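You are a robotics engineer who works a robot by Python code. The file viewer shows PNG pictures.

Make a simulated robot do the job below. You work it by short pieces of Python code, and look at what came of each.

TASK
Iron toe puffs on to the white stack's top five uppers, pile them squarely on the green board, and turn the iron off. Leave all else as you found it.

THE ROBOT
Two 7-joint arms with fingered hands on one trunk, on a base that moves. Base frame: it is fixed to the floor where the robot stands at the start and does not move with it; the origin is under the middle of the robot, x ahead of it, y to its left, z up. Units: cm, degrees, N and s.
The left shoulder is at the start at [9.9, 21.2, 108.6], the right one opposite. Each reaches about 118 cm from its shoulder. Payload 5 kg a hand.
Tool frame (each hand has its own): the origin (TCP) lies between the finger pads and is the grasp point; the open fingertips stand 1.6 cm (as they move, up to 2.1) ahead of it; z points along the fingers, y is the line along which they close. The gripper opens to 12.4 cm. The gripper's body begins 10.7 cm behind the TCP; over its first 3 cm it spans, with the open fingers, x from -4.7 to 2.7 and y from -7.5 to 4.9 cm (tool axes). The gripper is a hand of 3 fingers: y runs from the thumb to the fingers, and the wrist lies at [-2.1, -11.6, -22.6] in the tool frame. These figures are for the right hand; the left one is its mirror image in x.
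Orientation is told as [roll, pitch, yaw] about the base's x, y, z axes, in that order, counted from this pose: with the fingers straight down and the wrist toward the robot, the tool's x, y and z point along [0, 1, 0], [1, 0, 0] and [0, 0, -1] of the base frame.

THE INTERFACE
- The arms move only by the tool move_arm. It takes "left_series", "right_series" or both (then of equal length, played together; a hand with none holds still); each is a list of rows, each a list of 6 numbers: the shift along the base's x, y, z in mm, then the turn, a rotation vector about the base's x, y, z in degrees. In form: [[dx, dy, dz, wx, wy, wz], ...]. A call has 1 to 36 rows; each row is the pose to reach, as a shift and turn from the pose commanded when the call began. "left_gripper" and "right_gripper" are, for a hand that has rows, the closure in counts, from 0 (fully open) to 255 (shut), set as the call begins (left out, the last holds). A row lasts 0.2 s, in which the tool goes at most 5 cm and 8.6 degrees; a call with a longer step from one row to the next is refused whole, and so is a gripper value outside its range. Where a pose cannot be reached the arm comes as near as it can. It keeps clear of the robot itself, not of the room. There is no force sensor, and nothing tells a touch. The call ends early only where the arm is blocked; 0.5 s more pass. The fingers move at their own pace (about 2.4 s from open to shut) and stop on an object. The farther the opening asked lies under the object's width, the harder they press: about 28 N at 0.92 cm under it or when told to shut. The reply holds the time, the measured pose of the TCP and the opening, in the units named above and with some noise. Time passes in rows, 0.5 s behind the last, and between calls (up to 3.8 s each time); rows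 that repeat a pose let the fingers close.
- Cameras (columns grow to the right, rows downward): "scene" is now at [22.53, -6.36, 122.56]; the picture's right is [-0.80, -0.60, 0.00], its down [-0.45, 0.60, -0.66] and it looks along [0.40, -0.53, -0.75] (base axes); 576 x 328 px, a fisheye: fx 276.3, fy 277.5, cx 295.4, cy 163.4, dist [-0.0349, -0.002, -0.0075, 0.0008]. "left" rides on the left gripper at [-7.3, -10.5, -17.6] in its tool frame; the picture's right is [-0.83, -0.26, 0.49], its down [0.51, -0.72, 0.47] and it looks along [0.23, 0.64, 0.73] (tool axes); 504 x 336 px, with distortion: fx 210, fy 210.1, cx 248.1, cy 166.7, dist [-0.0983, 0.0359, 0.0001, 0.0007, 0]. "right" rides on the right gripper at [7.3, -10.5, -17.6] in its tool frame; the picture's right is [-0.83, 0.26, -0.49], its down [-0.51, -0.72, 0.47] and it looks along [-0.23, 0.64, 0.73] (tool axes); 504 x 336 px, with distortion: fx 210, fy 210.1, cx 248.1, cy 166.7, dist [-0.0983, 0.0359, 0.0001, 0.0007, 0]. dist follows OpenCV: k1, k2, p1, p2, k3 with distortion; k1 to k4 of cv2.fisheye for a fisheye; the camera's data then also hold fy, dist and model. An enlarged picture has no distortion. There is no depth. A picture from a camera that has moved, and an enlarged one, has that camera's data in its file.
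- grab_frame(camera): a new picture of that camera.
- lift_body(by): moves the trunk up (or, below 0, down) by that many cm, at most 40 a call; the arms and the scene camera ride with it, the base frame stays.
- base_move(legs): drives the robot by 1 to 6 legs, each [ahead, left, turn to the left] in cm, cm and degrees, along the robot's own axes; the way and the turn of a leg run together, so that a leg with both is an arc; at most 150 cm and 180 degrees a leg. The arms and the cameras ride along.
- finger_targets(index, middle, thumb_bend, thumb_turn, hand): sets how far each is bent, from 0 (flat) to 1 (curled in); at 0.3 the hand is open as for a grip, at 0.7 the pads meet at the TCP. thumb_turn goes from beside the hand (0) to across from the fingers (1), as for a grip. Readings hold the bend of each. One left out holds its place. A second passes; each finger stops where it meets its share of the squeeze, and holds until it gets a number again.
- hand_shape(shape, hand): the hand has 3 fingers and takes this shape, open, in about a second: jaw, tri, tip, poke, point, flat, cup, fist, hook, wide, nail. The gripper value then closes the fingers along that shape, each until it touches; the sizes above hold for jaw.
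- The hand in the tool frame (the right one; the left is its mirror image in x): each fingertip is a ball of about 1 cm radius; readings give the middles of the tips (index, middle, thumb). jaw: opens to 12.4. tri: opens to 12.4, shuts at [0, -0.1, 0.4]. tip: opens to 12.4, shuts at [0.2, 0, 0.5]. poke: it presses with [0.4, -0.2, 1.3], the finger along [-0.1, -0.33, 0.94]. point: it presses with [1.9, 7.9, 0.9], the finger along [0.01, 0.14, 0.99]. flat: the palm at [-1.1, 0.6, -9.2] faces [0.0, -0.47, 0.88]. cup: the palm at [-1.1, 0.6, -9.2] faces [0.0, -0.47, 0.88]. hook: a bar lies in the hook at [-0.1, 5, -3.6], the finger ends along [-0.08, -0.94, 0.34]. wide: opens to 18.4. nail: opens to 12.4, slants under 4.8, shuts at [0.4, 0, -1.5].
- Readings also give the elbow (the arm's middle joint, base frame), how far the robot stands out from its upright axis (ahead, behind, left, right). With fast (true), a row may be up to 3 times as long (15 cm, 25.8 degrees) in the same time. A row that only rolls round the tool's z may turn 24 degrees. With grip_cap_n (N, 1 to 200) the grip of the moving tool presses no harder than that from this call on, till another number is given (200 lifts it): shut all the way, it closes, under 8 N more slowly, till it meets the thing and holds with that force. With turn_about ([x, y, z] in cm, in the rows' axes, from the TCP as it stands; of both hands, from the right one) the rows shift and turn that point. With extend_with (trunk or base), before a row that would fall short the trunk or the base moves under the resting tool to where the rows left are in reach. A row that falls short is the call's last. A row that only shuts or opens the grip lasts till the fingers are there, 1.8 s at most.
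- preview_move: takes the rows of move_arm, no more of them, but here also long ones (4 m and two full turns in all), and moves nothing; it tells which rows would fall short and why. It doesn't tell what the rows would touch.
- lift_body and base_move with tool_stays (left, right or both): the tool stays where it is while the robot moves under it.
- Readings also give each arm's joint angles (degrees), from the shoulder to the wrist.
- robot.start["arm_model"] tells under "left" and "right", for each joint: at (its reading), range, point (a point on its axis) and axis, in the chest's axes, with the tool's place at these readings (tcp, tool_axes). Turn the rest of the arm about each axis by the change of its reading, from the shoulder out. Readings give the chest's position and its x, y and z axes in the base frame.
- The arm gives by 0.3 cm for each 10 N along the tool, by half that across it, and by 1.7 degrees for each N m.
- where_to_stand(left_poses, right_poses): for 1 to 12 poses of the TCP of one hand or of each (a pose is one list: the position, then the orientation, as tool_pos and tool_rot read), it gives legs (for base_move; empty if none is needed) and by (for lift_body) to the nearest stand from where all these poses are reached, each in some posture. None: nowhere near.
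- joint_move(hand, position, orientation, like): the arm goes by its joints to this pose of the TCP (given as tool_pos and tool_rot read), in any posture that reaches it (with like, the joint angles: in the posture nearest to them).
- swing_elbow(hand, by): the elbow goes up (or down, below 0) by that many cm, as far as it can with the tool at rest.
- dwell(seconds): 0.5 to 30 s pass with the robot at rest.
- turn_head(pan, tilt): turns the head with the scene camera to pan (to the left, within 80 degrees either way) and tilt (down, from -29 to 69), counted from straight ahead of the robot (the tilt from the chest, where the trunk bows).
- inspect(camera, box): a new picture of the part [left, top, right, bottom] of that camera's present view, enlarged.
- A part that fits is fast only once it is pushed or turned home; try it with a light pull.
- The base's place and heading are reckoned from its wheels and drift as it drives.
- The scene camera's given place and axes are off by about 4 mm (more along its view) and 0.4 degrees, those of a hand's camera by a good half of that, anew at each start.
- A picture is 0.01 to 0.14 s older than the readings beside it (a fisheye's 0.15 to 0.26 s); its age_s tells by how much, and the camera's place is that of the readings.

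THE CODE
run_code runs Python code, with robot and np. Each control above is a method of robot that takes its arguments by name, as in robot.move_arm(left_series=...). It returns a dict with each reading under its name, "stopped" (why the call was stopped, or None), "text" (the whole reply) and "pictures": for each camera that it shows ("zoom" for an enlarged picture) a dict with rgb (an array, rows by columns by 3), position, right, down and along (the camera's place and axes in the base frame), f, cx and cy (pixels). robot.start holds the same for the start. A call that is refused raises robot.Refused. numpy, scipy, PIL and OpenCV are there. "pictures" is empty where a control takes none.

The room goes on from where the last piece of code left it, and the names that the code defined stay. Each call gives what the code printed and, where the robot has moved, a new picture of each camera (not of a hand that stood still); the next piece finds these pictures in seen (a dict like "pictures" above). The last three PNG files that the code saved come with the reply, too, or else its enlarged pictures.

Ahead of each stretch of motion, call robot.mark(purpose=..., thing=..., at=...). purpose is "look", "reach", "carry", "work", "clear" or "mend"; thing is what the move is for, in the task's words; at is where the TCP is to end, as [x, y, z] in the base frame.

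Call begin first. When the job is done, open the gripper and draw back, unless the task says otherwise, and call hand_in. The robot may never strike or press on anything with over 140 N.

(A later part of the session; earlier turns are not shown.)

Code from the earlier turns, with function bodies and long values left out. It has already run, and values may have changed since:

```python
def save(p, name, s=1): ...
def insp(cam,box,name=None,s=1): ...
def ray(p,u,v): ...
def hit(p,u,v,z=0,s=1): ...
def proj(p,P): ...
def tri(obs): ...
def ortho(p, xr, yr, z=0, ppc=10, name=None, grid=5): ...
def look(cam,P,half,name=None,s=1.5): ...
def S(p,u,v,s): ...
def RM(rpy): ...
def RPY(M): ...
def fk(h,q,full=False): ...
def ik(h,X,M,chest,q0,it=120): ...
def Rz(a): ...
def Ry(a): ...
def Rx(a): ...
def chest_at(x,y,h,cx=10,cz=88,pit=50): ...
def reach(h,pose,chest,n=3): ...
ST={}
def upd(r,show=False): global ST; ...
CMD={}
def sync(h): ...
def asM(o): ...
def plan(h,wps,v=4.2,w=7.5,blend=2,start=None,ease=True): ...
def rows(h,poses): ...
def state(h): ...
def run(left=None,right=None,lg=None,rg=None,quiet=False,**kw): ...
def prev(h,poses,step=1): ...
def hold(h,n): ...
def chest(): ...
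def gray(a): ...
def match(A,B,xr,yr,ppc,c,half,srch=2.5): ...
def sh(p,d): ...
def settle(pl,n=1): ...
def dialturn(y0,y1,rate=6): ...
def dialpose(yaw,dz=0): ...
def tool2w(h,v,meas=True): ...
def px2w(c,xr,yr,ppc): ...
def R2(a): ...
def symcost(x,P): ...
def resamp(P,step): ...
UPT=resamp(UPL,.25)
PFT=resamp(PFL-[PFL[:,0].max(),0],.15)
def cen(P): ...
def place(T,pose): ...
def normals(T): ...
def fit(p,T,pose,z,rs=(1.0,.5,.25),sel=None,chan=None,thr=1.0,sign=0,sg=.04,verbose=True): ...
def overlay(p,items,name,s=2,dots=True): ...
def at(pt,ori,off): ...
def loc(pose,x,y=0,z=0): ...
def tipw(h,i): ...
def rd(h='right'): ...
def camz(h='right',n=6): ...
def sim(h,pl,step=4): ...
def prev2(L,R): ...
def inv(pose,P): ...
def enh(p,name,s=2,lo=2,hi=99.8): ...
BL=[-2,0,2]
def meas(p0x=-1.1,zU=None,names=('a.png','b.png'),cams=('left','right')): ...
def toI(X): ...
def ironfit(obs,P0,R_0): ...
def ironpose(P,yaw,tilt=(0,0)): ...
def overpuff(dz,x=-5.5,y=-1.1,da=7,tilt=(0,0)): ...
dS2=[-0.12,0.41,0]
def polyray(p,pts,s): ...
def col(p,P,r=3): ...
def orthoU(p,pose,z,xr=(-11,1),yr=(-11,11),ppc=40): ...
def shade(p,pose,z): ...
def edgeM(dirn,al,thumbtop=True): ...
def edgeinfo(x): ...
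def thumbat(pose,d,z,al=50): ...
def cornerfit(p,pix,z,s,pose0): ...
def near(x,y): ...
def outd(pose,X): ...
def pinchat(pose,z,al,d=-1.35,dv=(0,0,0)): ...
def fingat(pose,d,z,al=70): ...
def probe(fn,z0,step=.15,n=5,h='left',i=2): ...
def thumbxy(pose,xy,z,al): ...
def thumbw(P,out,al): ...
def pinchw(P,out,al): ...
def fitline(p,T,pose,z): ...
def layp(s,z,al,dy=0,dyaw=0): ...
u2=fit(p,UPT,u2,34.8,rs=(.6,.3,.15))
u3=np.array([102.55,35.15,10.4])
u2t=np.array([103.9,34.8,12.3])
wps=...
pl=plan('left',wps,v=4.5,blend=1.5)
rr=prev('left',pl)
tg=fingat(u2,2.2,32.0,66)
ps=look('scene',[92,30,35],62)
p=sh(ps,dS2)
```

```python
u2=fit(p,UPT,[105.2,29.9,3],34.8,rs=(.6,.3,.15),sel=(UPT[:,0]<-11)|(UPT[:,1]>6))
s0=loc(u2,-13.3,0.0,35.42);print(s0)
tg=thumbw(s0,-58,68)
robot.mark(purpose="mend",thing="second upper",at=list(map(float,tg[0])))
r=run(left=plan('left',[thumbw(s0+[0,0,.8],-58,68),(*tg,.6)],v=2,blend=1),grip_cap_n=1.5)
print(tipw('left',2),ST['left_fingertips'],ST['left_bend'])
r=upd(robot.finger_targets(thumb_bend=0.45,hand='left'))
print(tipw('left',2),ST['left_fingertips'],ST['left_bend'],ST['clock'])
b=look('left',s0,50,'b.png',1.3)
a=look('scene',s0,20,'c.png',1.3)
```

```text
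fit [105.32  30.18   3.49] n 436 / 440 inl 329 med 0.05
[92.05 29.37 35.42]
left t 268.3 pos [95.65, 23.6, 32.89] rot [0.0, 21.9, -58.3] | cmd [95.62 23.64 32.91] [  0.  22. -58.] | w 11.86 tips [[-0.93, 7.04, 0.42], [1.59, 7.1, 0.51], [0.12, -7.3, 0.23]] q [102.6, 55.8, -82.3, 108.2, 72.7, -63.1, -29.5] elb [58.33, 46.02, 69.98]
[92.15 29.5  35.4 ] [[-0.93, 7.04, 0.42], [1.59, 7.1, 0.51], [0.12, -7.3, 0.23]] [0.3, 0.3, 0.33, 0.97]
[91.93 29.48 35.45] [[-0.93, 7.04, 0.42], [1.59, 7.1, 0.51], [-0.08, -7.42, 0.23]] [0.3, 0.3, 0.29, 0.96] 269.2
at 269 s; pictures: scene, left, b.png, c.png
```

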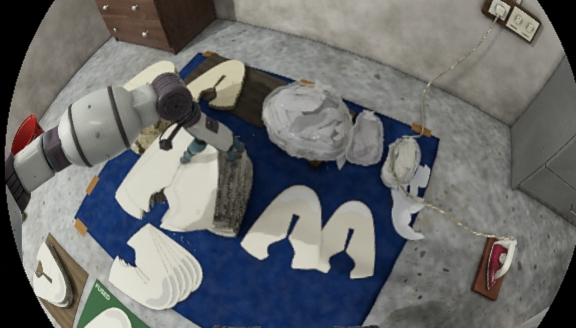

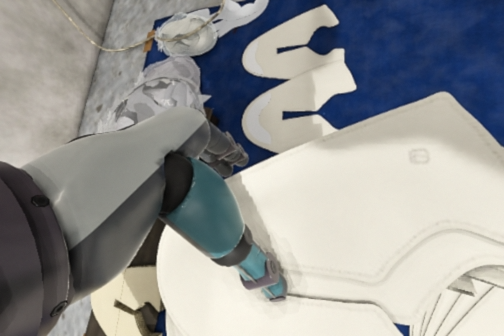

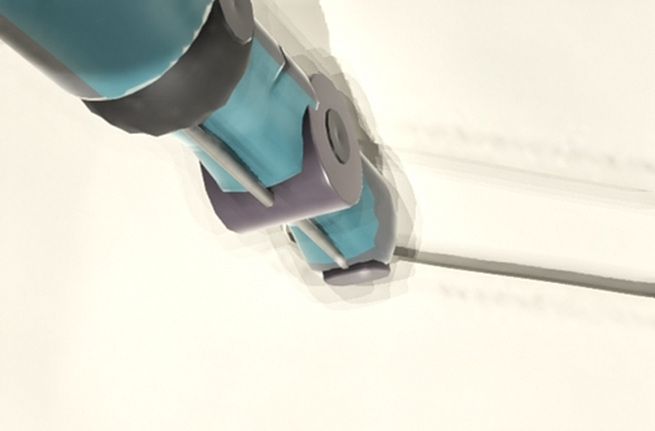

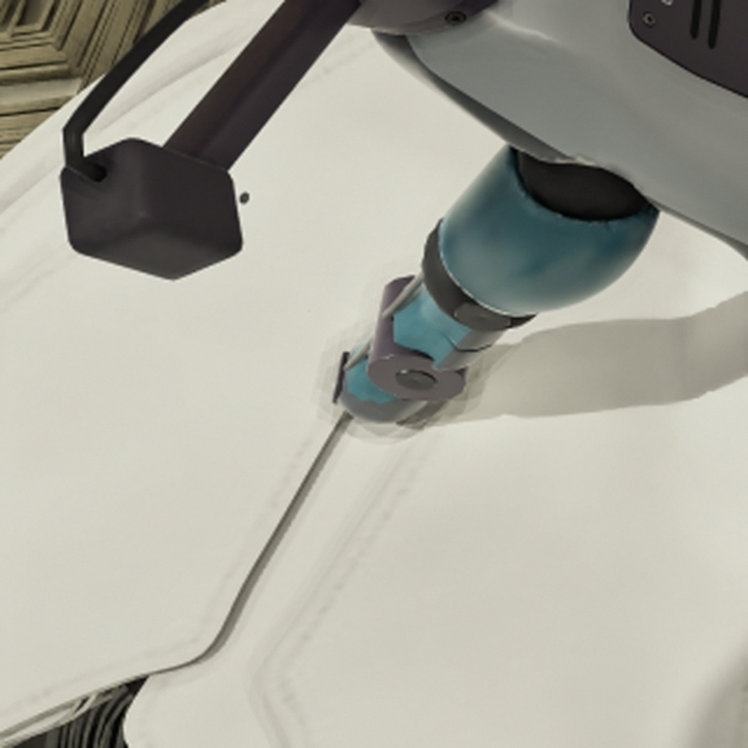

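```python
P0,M0=CMD['left']
tg=(P0+[-0.1,3.2,-0.03],M0)
r=run(left=plan('left',[tg],v=.5,blend=1))
print(tipw('left',2),ST['left_fingertips'],ST['left_bend'])
ps=look('scene',[92,32,35],62);p=sh(ps,dS2)
ortho(p,(68,112),(8,52),34.8,20,'a.png',grid=5)
b=look('left',tipw('left',2),50,'b.png',1.3)
```

```text
left t 271.1 pos [95.51, 26.71, 32.99] rot [0.0, 21.9, -58.3] | cmd [95.52 26.84 32.88] [  0.  22. -58.] | w 13.09 tips [[-0.93, 7.04, 0.42], [1.59, 7.1, 0.51], [-0.08, -7.42, 0.23]] q [103.4, 57.6, -82.6, 106.2, 75.4, -62.2, -33.7] elb [57.06, 46.86, 71.2]
[91.78 32.6  35.54] [[-0.93, 7.04, 0.42], [1.59, 7.1, 0.51], [-0.08, -7.42, 0.23]] [0.3, 0.3, 0.33, 0.97]
at 271 s; pictures: scene, left, a.png, b.png
```

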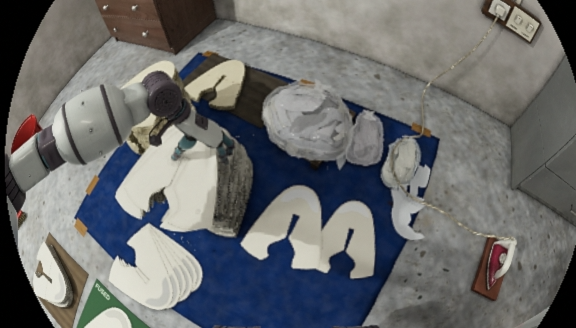

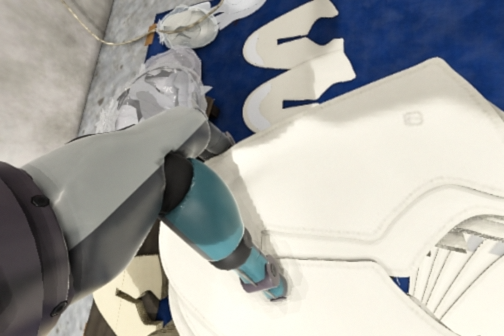

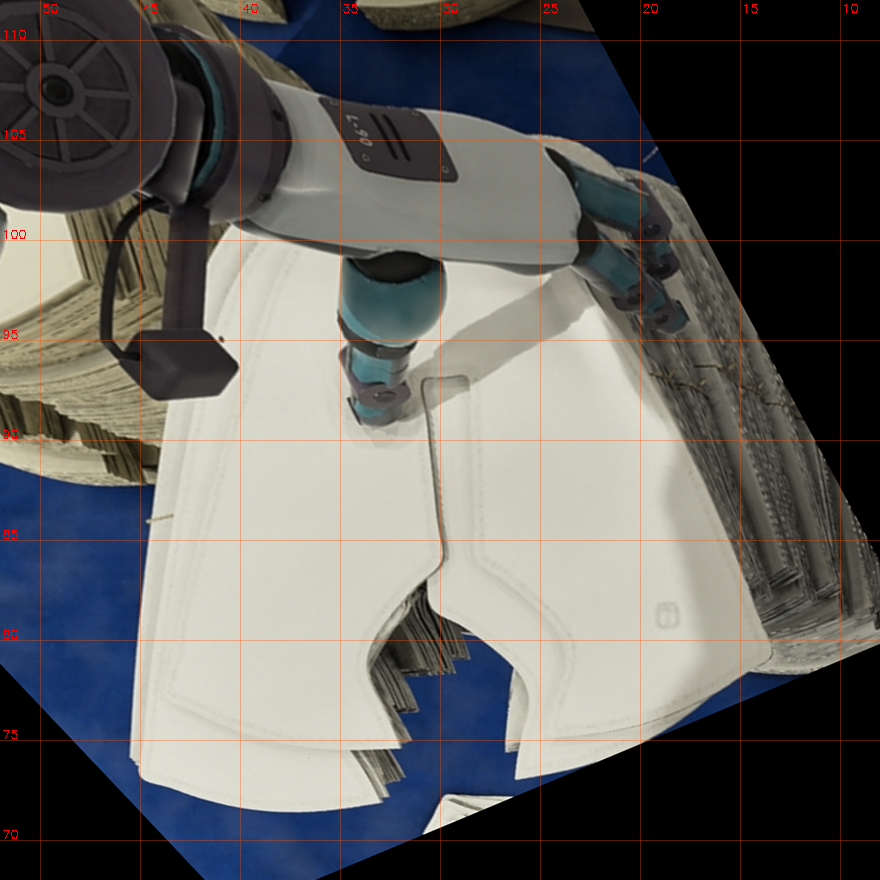

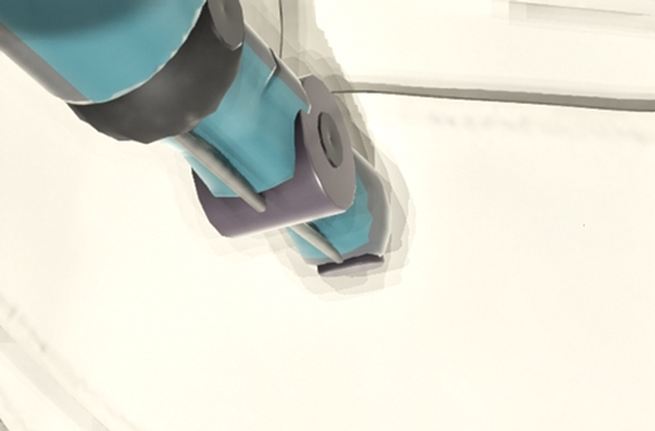

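```python
s0=np.array([92.0,29.6,35.2])
a0=thumbw(s0,-58,68)
r=run(left=plan('left',[thumbw([91.9,32.2,35.9],-58,68),thumbw(s0+[0,0,.6],-58,68),(*a0,.5)],v=1.6,blend=1),lg=0,grip_cap_n=8)
print(tipw('left',2),ST['left_fingertips'],ST['left_bend'])
tg=thumbw(s0+[-0.1,3.2,0],-56,70)
r=run(left=plan('left',[tg],v=.5,blend=1))
print(tipw('left',2),ST['left_fingertips'],ST['left_bend'])
ps=look('scene',[92,32,35],62);p=sh(ps,dS2)
ortho(p,(68,112),(8,52),34.8,20,'a.png',grid=5)
b=look('left',tipw('left',2),50,'b.png',1.3)
```

```text
left t 272.4 pos [95.54, 23.88, 32.83] rot [0.2, 21.9, -57.9] | cmd [95.58 23.88 32.69] [  0.  22. -58.] | w 11.88 tips [[-0.93, 7.04, 0.42], [1.59, 7.1, 0.51], [-0.01, -7.32, 0.21]] q [102.8, 56.0, -82.6, 108.0, 72.8, -62.9, -29.4] elb [57.95, 46.29, 69.87]
[91.88 29.69 35.37] [[-0.93, 7.04, 0.42], [1.59, 7.1, 0.51], [-0.01, -7.32, 0.21]] [0.3, 0.3, 0.33, 0.97]
left t 274.6 pos [95.72, 27.23, 33.07] rot [0.2, 19.8, -56.1] | cmd [95.72 27.13 32.93] [ -0.  20. -56.] | w 12.1 tips [[-0.93, 7.04, 0.42], [1.59, 7.1, 0.51], [-0.01, -7.32, 0.21]] q [102.0, 58.5, -80.8, 105.8, 76.3, -60.7, -33.5] elb [56.26, 46.72, 71.0]
[91.83 33.   35.35] [[-0.93, 7.04, 0.42], [1.59, 7.1, 0.51], [-0.01, -7.32, 0.21]] [0.3, 0.3, 0.18, 0.98]
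at 275 s; pictures: scene, left, a.png, b.png
```

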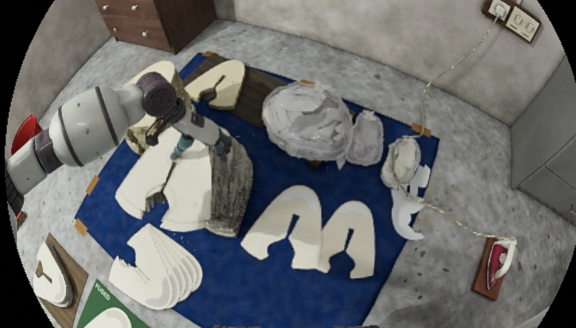

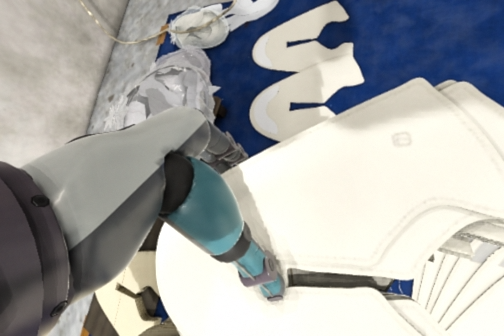

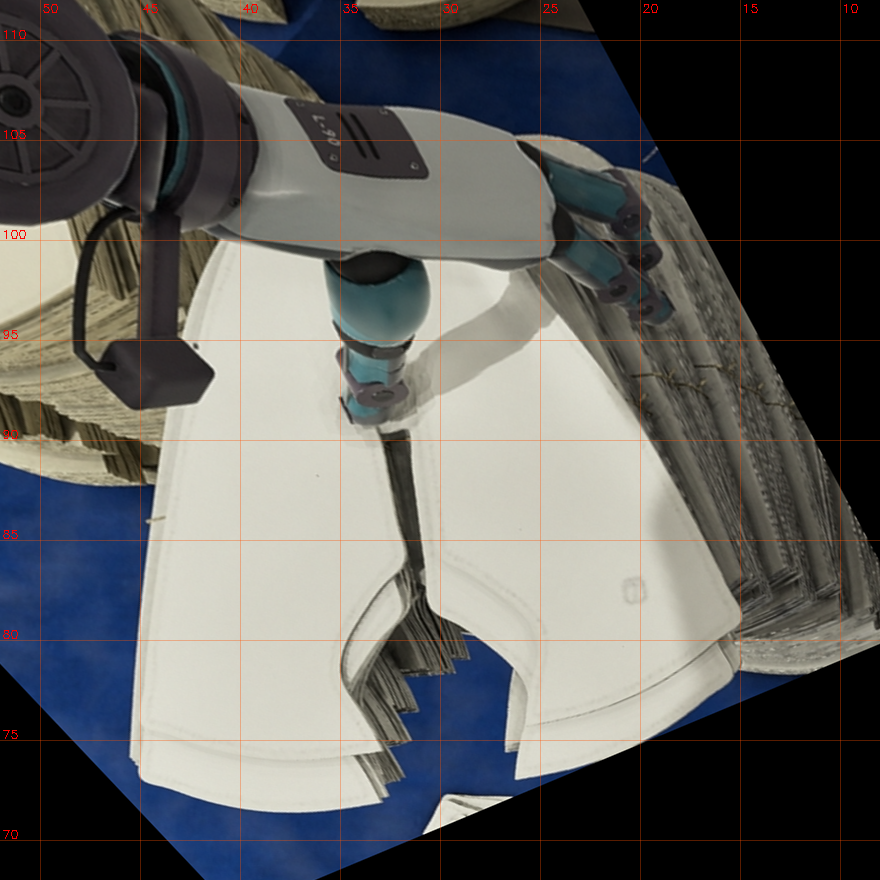

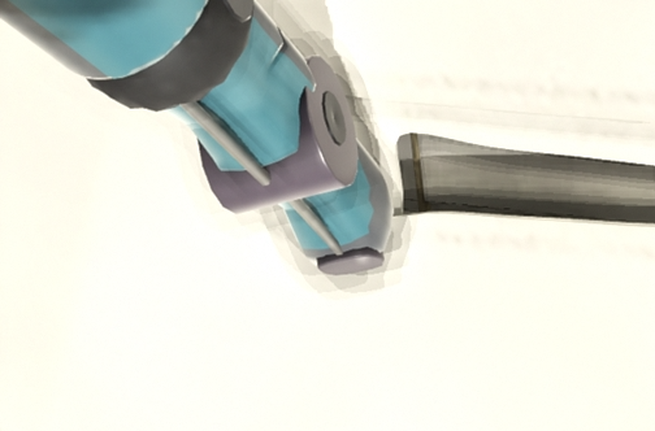

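```python
P0,M0=CMD['left']
robot.mark(purpose="clear",thing="second upper",at=[68,58,50])
pl=plan('left',[(P0+[0.3,-0.6,4],M0,2),(P0+[-1,0,11],M0),([68,58,50],[0,0,20])],v=4.5)
r=run(left=pl)
ps=look('scene',[90,32,35],62);p=sh(ps,dS2)
u2=fit(p,UPT,[104.5,34.6,11],34.8,rs=(.6,.3,.15))
overlay(p,[(UPT,u2,34.8),(UPT,u3,34.6)],'a.png',1.6)
pL=look('left',loc(u2,-12,0,34.8),75);uL=fit(pL,UPT,u2,34.8,rs=(.6,.3,.15));overlay(pL,[(UPT,uL,34.8)],'b.png',1.5)
pR=robot.grab_frame(camera='right')['pictures']['right']
ortho(pR,(35,72),(-98,-62),0.4,22,'c.png')
```

```text
left t 278.5 pos [67.91, 58.12, 50.29] rot [0.1, -0.4, 20.0] | cmd [68. 58. 50.] [ 0.  0. 20.] | w 11.98 tips [[-0.93, 7.04, 0.42], [1.59, 7.1, 0.51], [0.02, -7.24, 0.25]] q [102.3, 111.6, -84.9, 114.0, 89.8, -22.8, 0.6] elb [21.37, 39.51, 94.2]
fit [105.22  34.44   9.66] n 532 / 532 inl 373 med 0.04
fit [105.13  34.29   9.08] n 253 / 532 inl 228 med 0.03
at 279 s; pictures: scene, left, a.png, b.png, c.png
```

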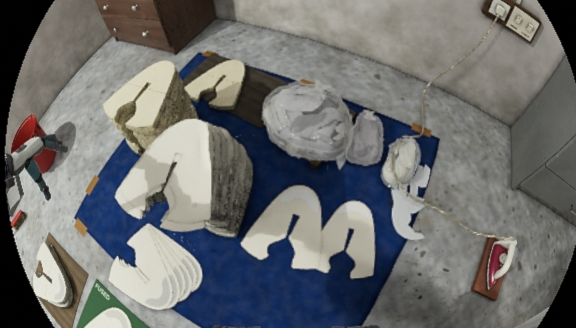

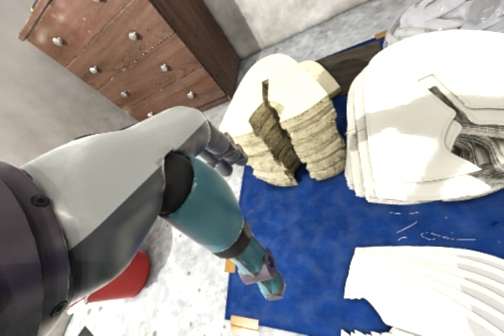

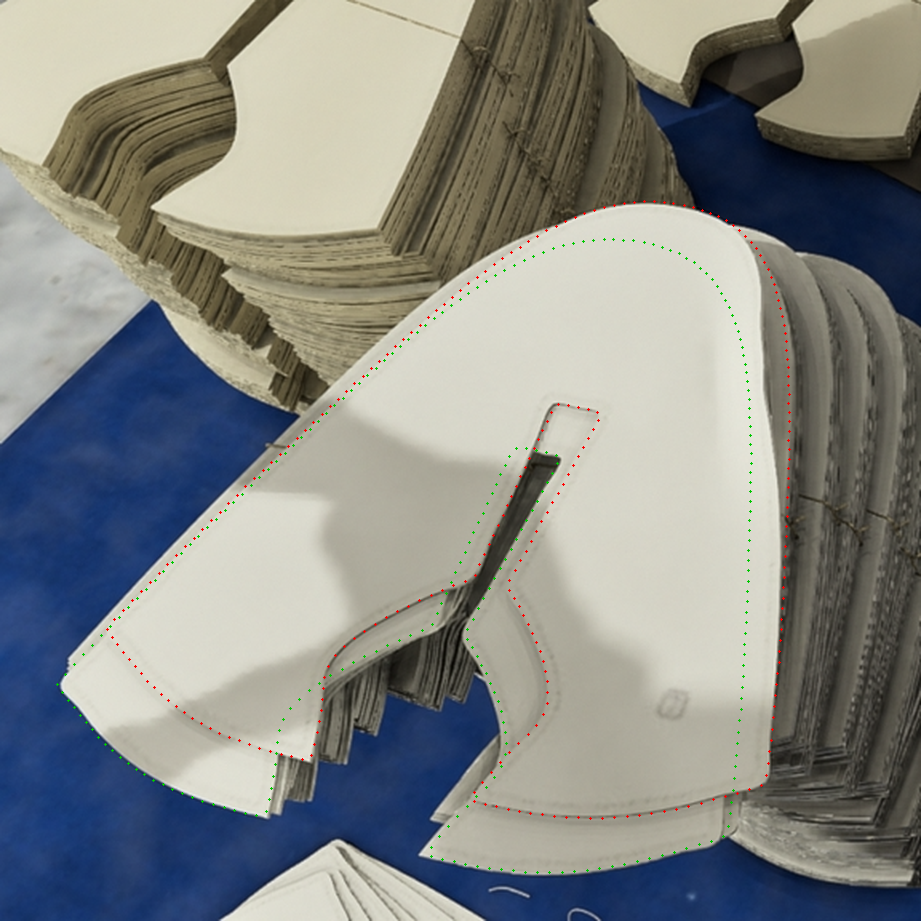

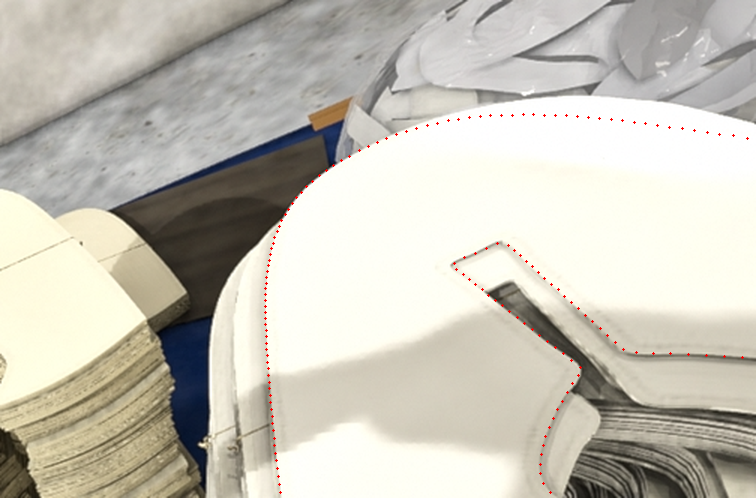

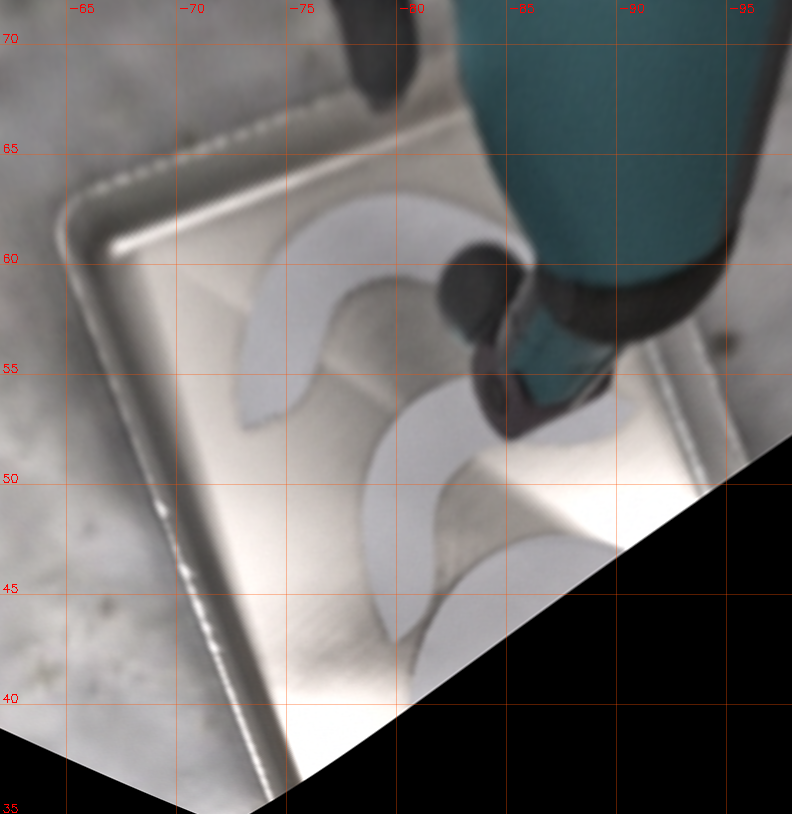

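```python
U=np.array([105.17,34.37,9.4]);ZU=34.8
pz=look('right',[50,-83,0.5],110)
print(PFT.min(0),PFT.max(0),PFT[abs(PFT[:,1])<.15])
pm=fit(pz,PFT,[53.3,-80.3,45],0.45,rs=(1.0,.5,.25),chan=BL,thr=.3)
pf=fit(pz,PFT,[62.6,-77.1,23],0.55,rs=(1.0,.5,.25),chan=BL,thr=.3)
pn=fit(pz,PFT,[46.5,-84,35],0.55,rs=(1.5,1.0,.5,.25),chan=BL,thr=.3)
overlay(pz,[(PFT,pm,.45),(PFT,pf,.55),(PFT,pn,.55)],'a.png',1.7)
print(rd('right'))
```

```text
[-7.26 -7.63] [-0.02  7.64] [[-3.53  0.12]
 [-3.55 -0.03]
 [-0.02 -0.12]
 [-0.03  0.03]]
fit [ 53.26 -80.38  44.51] n 268 / 268 inl 231 med 0.028
fit [ 62.46 -77.18  27.35] n 264 / 268 inl 133 med 0.075
fit [ 47.39 -85.6   17.63] n 97 / 268 inl 94 med 0.025
tcp [53.94, -79.74, 13.18] cmdz 13.00 rot [0.4, -0.1, 21.1] | idx [ 56.59 -78.23  14.74] th [ 50.9  -80.6   14.82] | tips [0.46, 3.02, -1.55] [0.3, -3.14, -1.64] w 4.14
at 279 s; pictures: a.png
```

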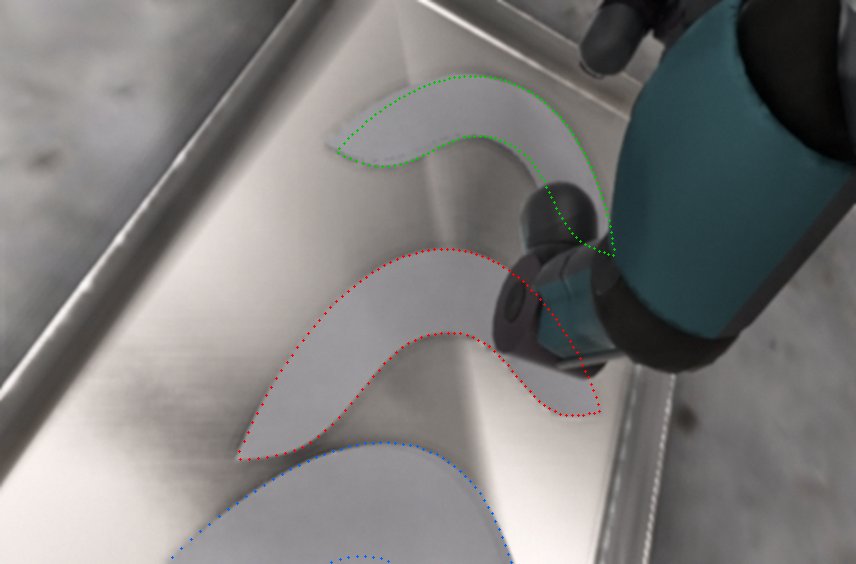

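```python
MID=np.array([0.38,-0.06,-1.5])
def pickpose(pp,z,x=-1.77): return at(loc(pp,x,0,z),[0,-2.4,pp[2]],MID)
tg=pickpose(pm,1.27)
robot.mark(purpose="reach",thing="toe puff",at=list(map(float,tg[0])))
r=run(right=plan('right',[pickpose(pm,4.0),(*pickpose(pm,1.9),1.2),(*tg,.4)],v=3,blend=1),rg=184,grip_cap_n=5,quiet=True)
print(rd())
a=look('right',loc(pm,-2,0,.5),60,'a.png',1.3)
r=run(right=[tg]*2,rg=205,quiet=True)
print(rd())
b=look('right',loc(pm,-2,0,.5),60,'b.png',1.3)
```

```text
tcp [52.52, -81.79, -0.03] cmdz -0.23 rot [0.1, -2.4, 44.5] | idx [ 54.15 -79.75   1.6 ] th [ 50.25 -83.66   1.56] | tips [0.31, 2.66, -1.52] [0.26, -2.86, -1.71] w 3.56
tcp [52.5, -81.78, -0.02] cmdz -0.23 rot [0.1, -2.5, 44.4] | idx [ 53.63 -79.87   1.61] th [ 50.62 -83.26   1.57] | tips [0.58, 2.21, -1.53] [0.26, -2.31, -1.69] w 2.50
at 282 s; pictures: scene, right, a.png, b.png
```

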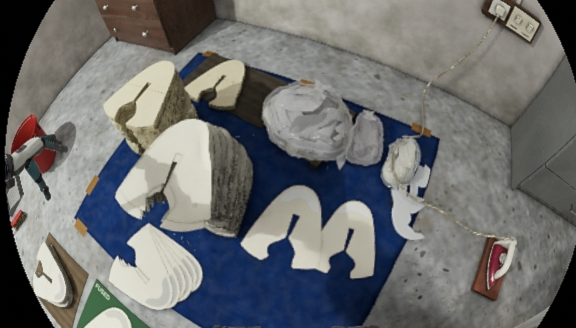

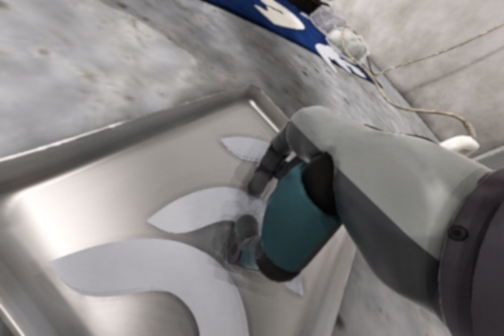

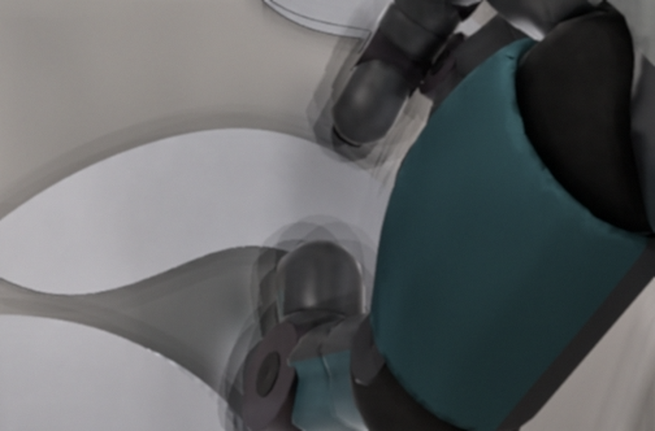

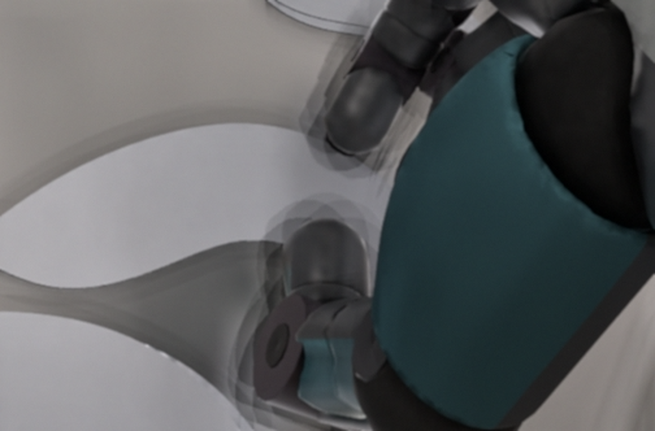

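```python
r=run(right=[tg]*2,rg=222,quiet=True)
print(rd())
b=look('right',loc(pm,-2,0,.5),60,'b.png',1.3)
```

```text
tcp [52.5, -81.78, -0.02] cmdz -0.23 rot [0.1, -2.5, 44.4] | idx [ 53.37 -80.19   1.57] th [ 50.79 -82.87   1.6 ] | tips [0.53, 1.8, -1.51] [0.42, -1.91, -1.7] w 1.75
at 283 s; pictures: scene, right, b.png
```

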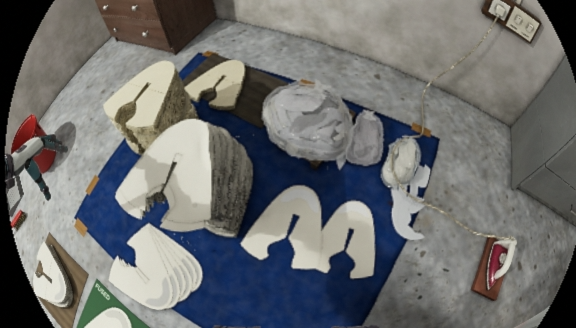

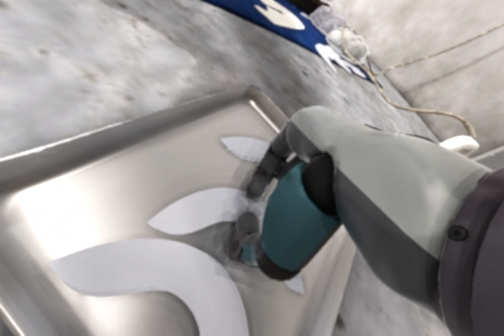

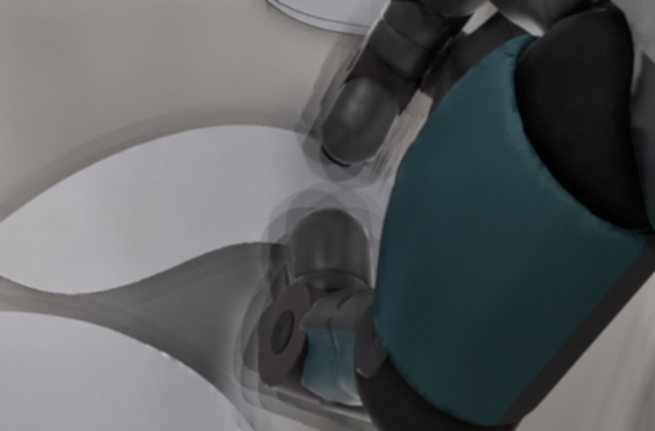

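```python
b=look('right',loc(pm,-1.2,0.5,.5),28,'b.png',1.5)
pz=look('right',loc(pm,-3,0,.5),100)
pm2=fit(pz,PFT,pm,0.45,rs=(.6,.3,.15),chan=BL,thr=.3,sel=PFT[:,1]>2)
overlay(pz,[(PFT,pm2,.45)],'a.png',1.7)
print(inv(pm2,tipw('right',0)[None]),inv(pm2,tipw('right',2)[None]))
```

```text
fit [ 53.21 -80.25  45.52] n 106 / 106 inl 106 med 0.011
[[ 0.15 -0.07]] [[-3.56 -0.11]]
at 283 s; pictures: b.png, a.png
```

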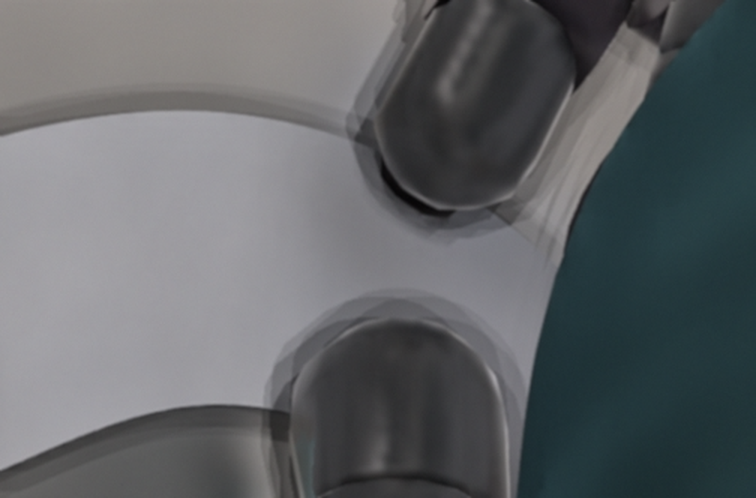

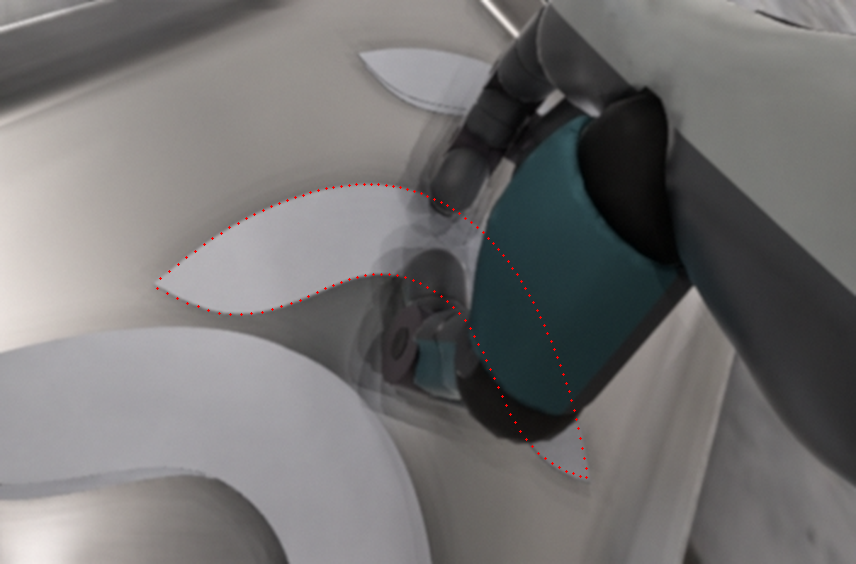

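```python
pm=pm2
robot.mark(purpose="mend",thing="toe puff",at=list(map(float,pickpose(pm,0.97)[0])))
r=run(right=[pickpose(pm,1.4)]*2,rg=182,quiet=True)
tg=pickpose(pm,0.97)
r=run(right=[pickpose(pm,1.15),tg],quiet=True)
print(rd())
r=run(right=[tg]*2,rg=212,quiet=True)
print(rd())
b=look('right',loc(pm,-2,0,.5),60,'b.png',1.3)
```

```text
tcp [52.4, -81.66, -0.09] cmdz -0.53 rot [0.3, -2.2, 45.4] | idx [ 54.06 -79.49   1.47] th [ 50.17 -83.55   1.48] | tips [0.35, 2.77, -1.45] [0.27, -2.85, -1.68] w 3.61
tcp [52.43, -81.67, -0.11] cmdz -0.53 rot [0.3, -2.2, 45.4] | idx [ 53.51 -79.76   1.48] th [ 50.51 -83.19   1.54] | tips [0.58, 2.18, -1.5] [0.31, -2.36, -1.74] w 2.52
at 286 s; pictures: scene, right, b.png
```

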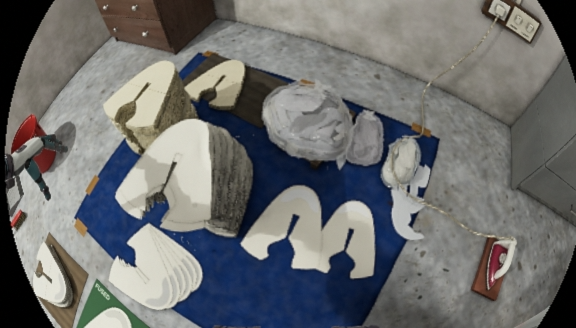

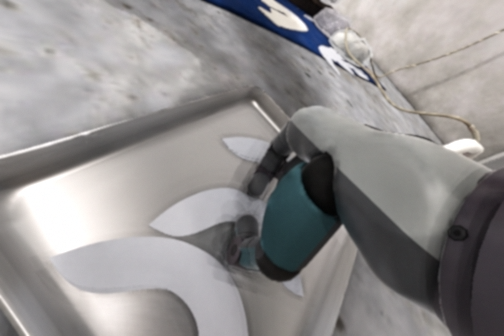

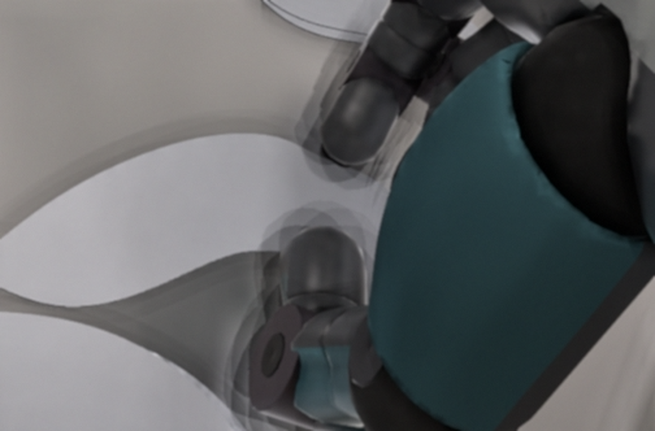

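```python
r=run(right=[tg]*3,rg=226,quiet=True)
print(rd())
b=look('right',loc(pm,-2,0,.5),60,'b.png',1.3)
pz=look('right',loc(pm,-3,0,.5),100)
overlay(pz,[(PFT,pm,.45)],'a.png',1.7)
```

```text
tcp [52.38, -81.73, -0.29] cmdz -0.53 rot [0.3, -2.2, 45.4] | idx [ 52.89 -80.33   1.39] th [ 50.84 -82.93   1.42] | tips [0.63, 1.42, -1.62] [0.26, -1.87, -1.78] w 1.44
at 287 s; pictures: scene, right, b.png, a.png
```

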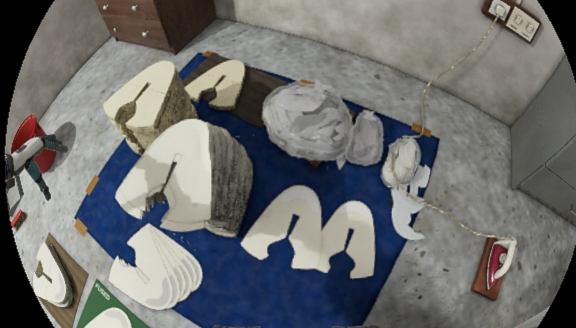

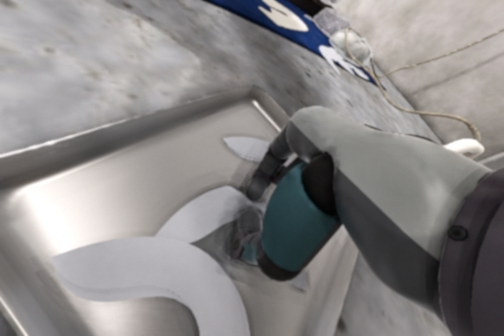

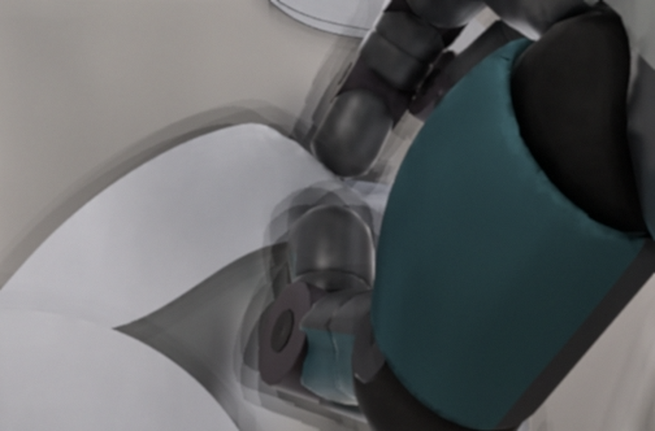

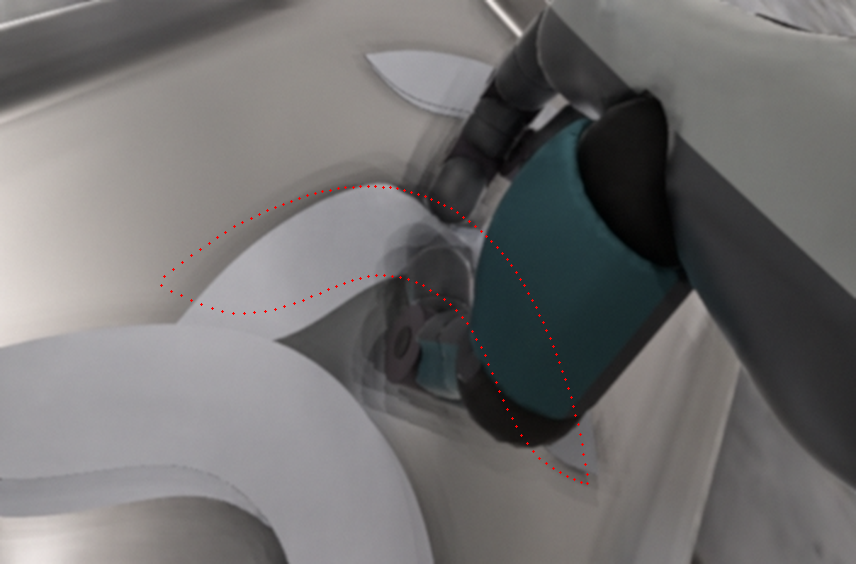

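```python
robot.mark(purpose="carry",thing="toe puff",at=list(map(float,loc(U,-2.8,0,ZU))))
r=run(right=plan('right',[(*pickpose(pm,2.5,-1.2),.5),(*pickpose(pm,8,-0.5),1.2)],blend=1),quiet=True)
print(rd())
b=look('right',loc(pm,-2,0,6),110,'b.png',1.3)
```

```text
tcp [53.27, -80.73, 6.82] cmdz 6.50 rot [0.2, -2.2, 45.4] | idx [ 54.11 -79.24   8.4 ] th [ 51.77 -81.87   8.47] | tips [0.46, 1.71, -1.51] [0.27, -1.8, -1.72] w 1.42
at 289 s; pictures: scene, right, b.png
```

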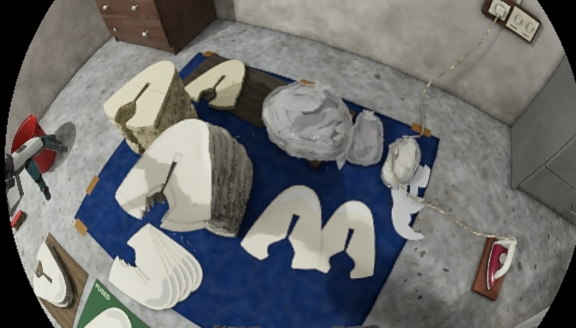

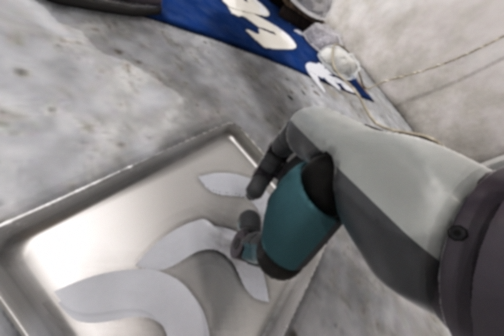

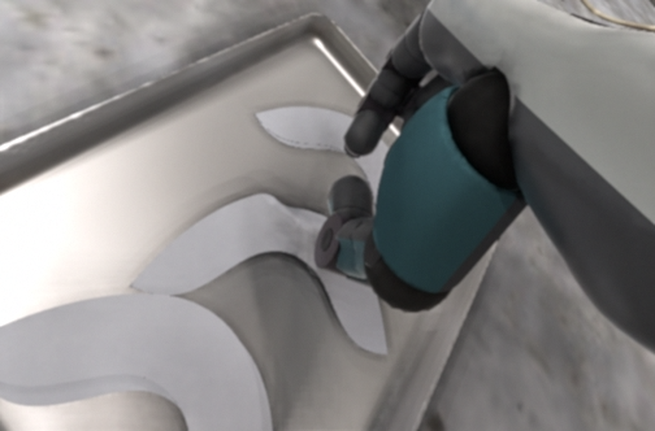

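```python
pz=look('right',loc(pm,-3,0,.5),75)
save(pz,'a.png',1.7)
ortho(pz,(38,60),(-95,-73),0.45,36,'b.png',grid=2)
```

```text
at 289 s; pictures: a.png, b.png
```

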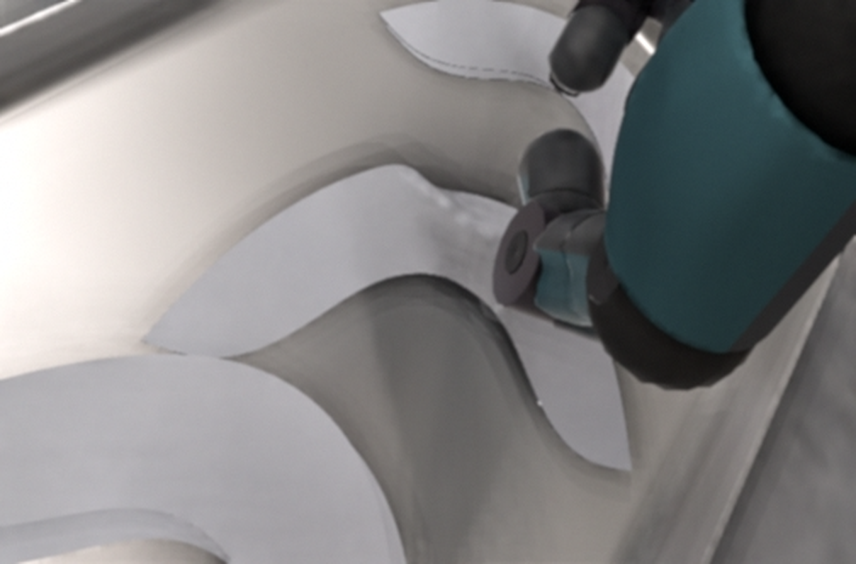

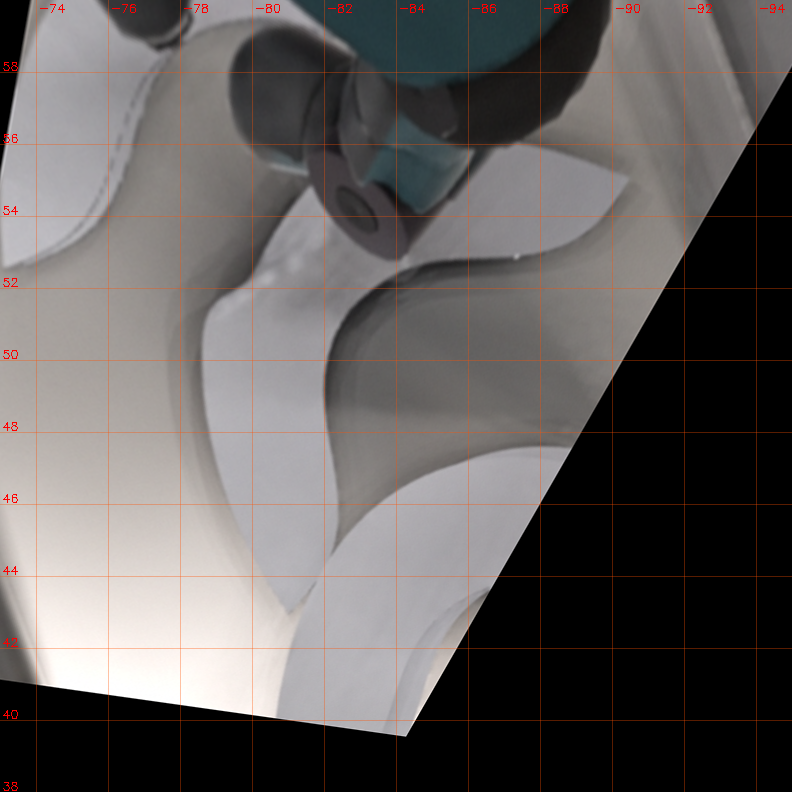

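```python
pm=np.array([53.5,-80.0,51.])
tg=pickpose(pm,1.08,-2.15)
robot.mark(purpose="mend",thing="toe puff",at=list(map(float,tg[0])))
r=run(right=plan('right',[pickpose(pm,3.0,-2.15),(*pickpose(pm,1.8,-2.15),1.0),(*tg,.4)],v=2,blend=1),rg=184,quiet=True)
print(rd())
a=look('right',loc(pm,-2,0,.5),60,'a.png',1.3)
r=run(right=[tg]*4,rg=255,quiet=True)
print(rd())
b=look('right',loc(pm,-2,0,.5),90,'b.png',1.3)
```

```text
tcp [52.41, -82.05, -0.01] cmdz -0.42 rot [0.1, -2.1, 50.8] | idx [ 53.71 -79.72   1.58] th [ 50.52 -84.1    1.58] | tips [0.47, 2.68, -1.49] [0.17, -2.72, -1.69] w 3.56
tcp [52.43, -82.09, 0.01] cmdz -0.42 rot [0.1, -2.1, 50.8] | idx [ 52.72 -80.91   1.47] th [ 51.05 -83.44   1.68] | tips [0.52, 1.15, -1.42] [0.22, -1.86, -1.74] w 1.15
at 292 s; pictures: scene, right, a.png, b.png
```

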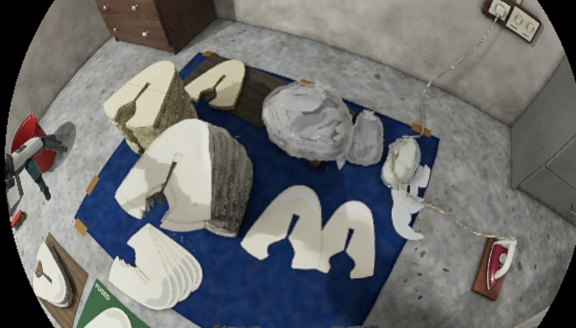

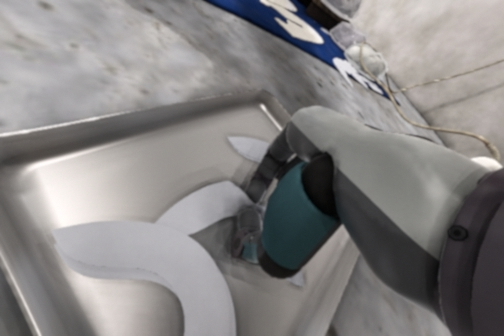

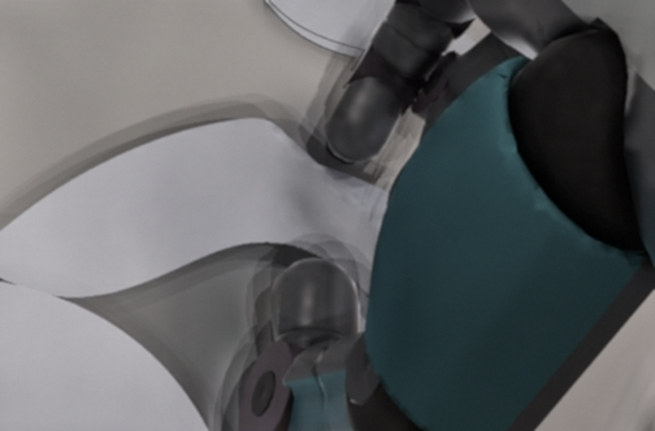

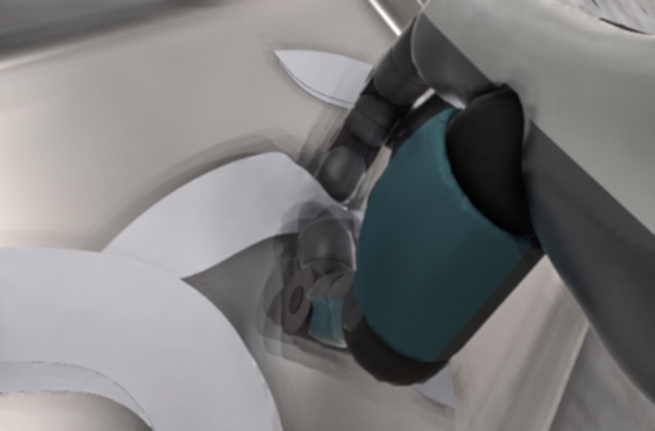

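```python
tg=pickpose(pm,1.33,-2.15)
r=run(right=[pickpose(pm,1.22,-2.15)]+[tg]*5,quiet=True)
print(rd())
if ST['right_gripper_width']<0.7:
    robot.mark(purpose="carry",thing="toe puff",at=list(map(float,loc(U,-1.5,0,ZU))))
    r=run(right=plan('right',[(*pickpose(pm,2.8,-1.5),.6),(*pickpose(pm,9,-0.5),1.5)],blend=1),quiet=True)
    print(rd())
b=look('right',tipw('right',0)-[1,1,1],110,'b.png',1.3)
```

```text
tcp [52.45, -81.87, -0.13] cmdz -0.17 rot [0.1, -2.1, 50.8] | idx [ 52.33 -80.96   1.26] th [ 51.35 -82.73   1.44] | tips [0.67, 0.68, -1.36] [0.31, -1.3, -1.62] w 0.00
tcp [53.55, -80.59, 7.66] cmdz 7.50 rot [0.0, -2.1, 50.9] | idx [ 53.38 -79.77   9.23] th [ 52.59 -81.5    9.26] | tips [0.65, 0.59, -1.55] [0.17, -1.25, -1.65] w 0.00
at 296 s; pictures: scene, right, b.png
```

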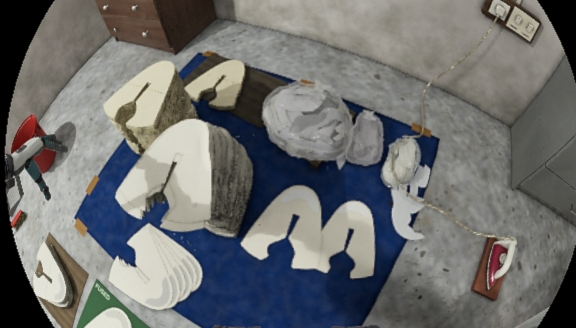

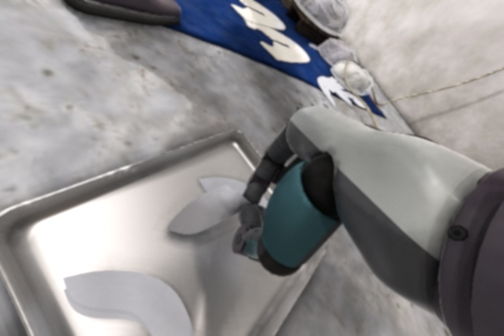

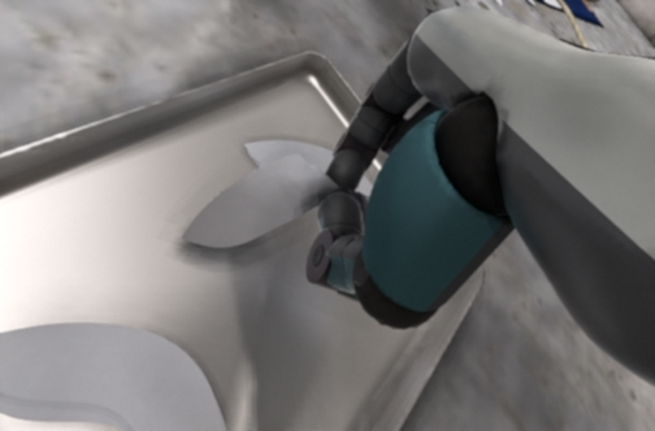

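```python
def placepose(x,y,z,dyaw=0,pitch=-2.4): return at(loc(U,x,y,z),[0,pitch,U[2]+dyaw],MID)
wps=[([60,-76,15],[0,0,45]),([92,-56,24],[0,0,32]),([108,-22,36],[0,0,20]),([105,14,43],[0,-2,12]),(*placepose(-1.5,0,ZU+8.5),3)]
pl=plan('right',wps,v=4.6)
robot.mark(purpose="carry",thing="toe puff",at=list(map(float,placepose(-1.5,0,ZU+1.5)[0])))
r=run(right=pl)
a=look('left',loc(U,-4,0,ZU+4),55,'a.png',1.5)
b=look('right',loc(U,-4,0,ZU+4),120,'b.png',1.3)
c=look('scene',loc(U,-4,0,ZU+4),40,'c.png',1.1)
```

```text
right t 305.9 pos [103.77, 33.68, 41.95] rot [0.0, -2.5, 9.5] | cmd [103.87  33.77  41.8 ] [ 0.  -2.4  9.4] | w 0.0 tips [[0.65, 0.59, -1.55], [-1.34, -0.32, -6.95], [0.25, -1.31, -1.54]] q [96.9, -7.7, -71.7, 80.4, 5.7, -99.2, 81.9] elb [96.43, -14.05, 56.82]
at 306 s; pictures: scene, right, a.png, b.png, c.png
```

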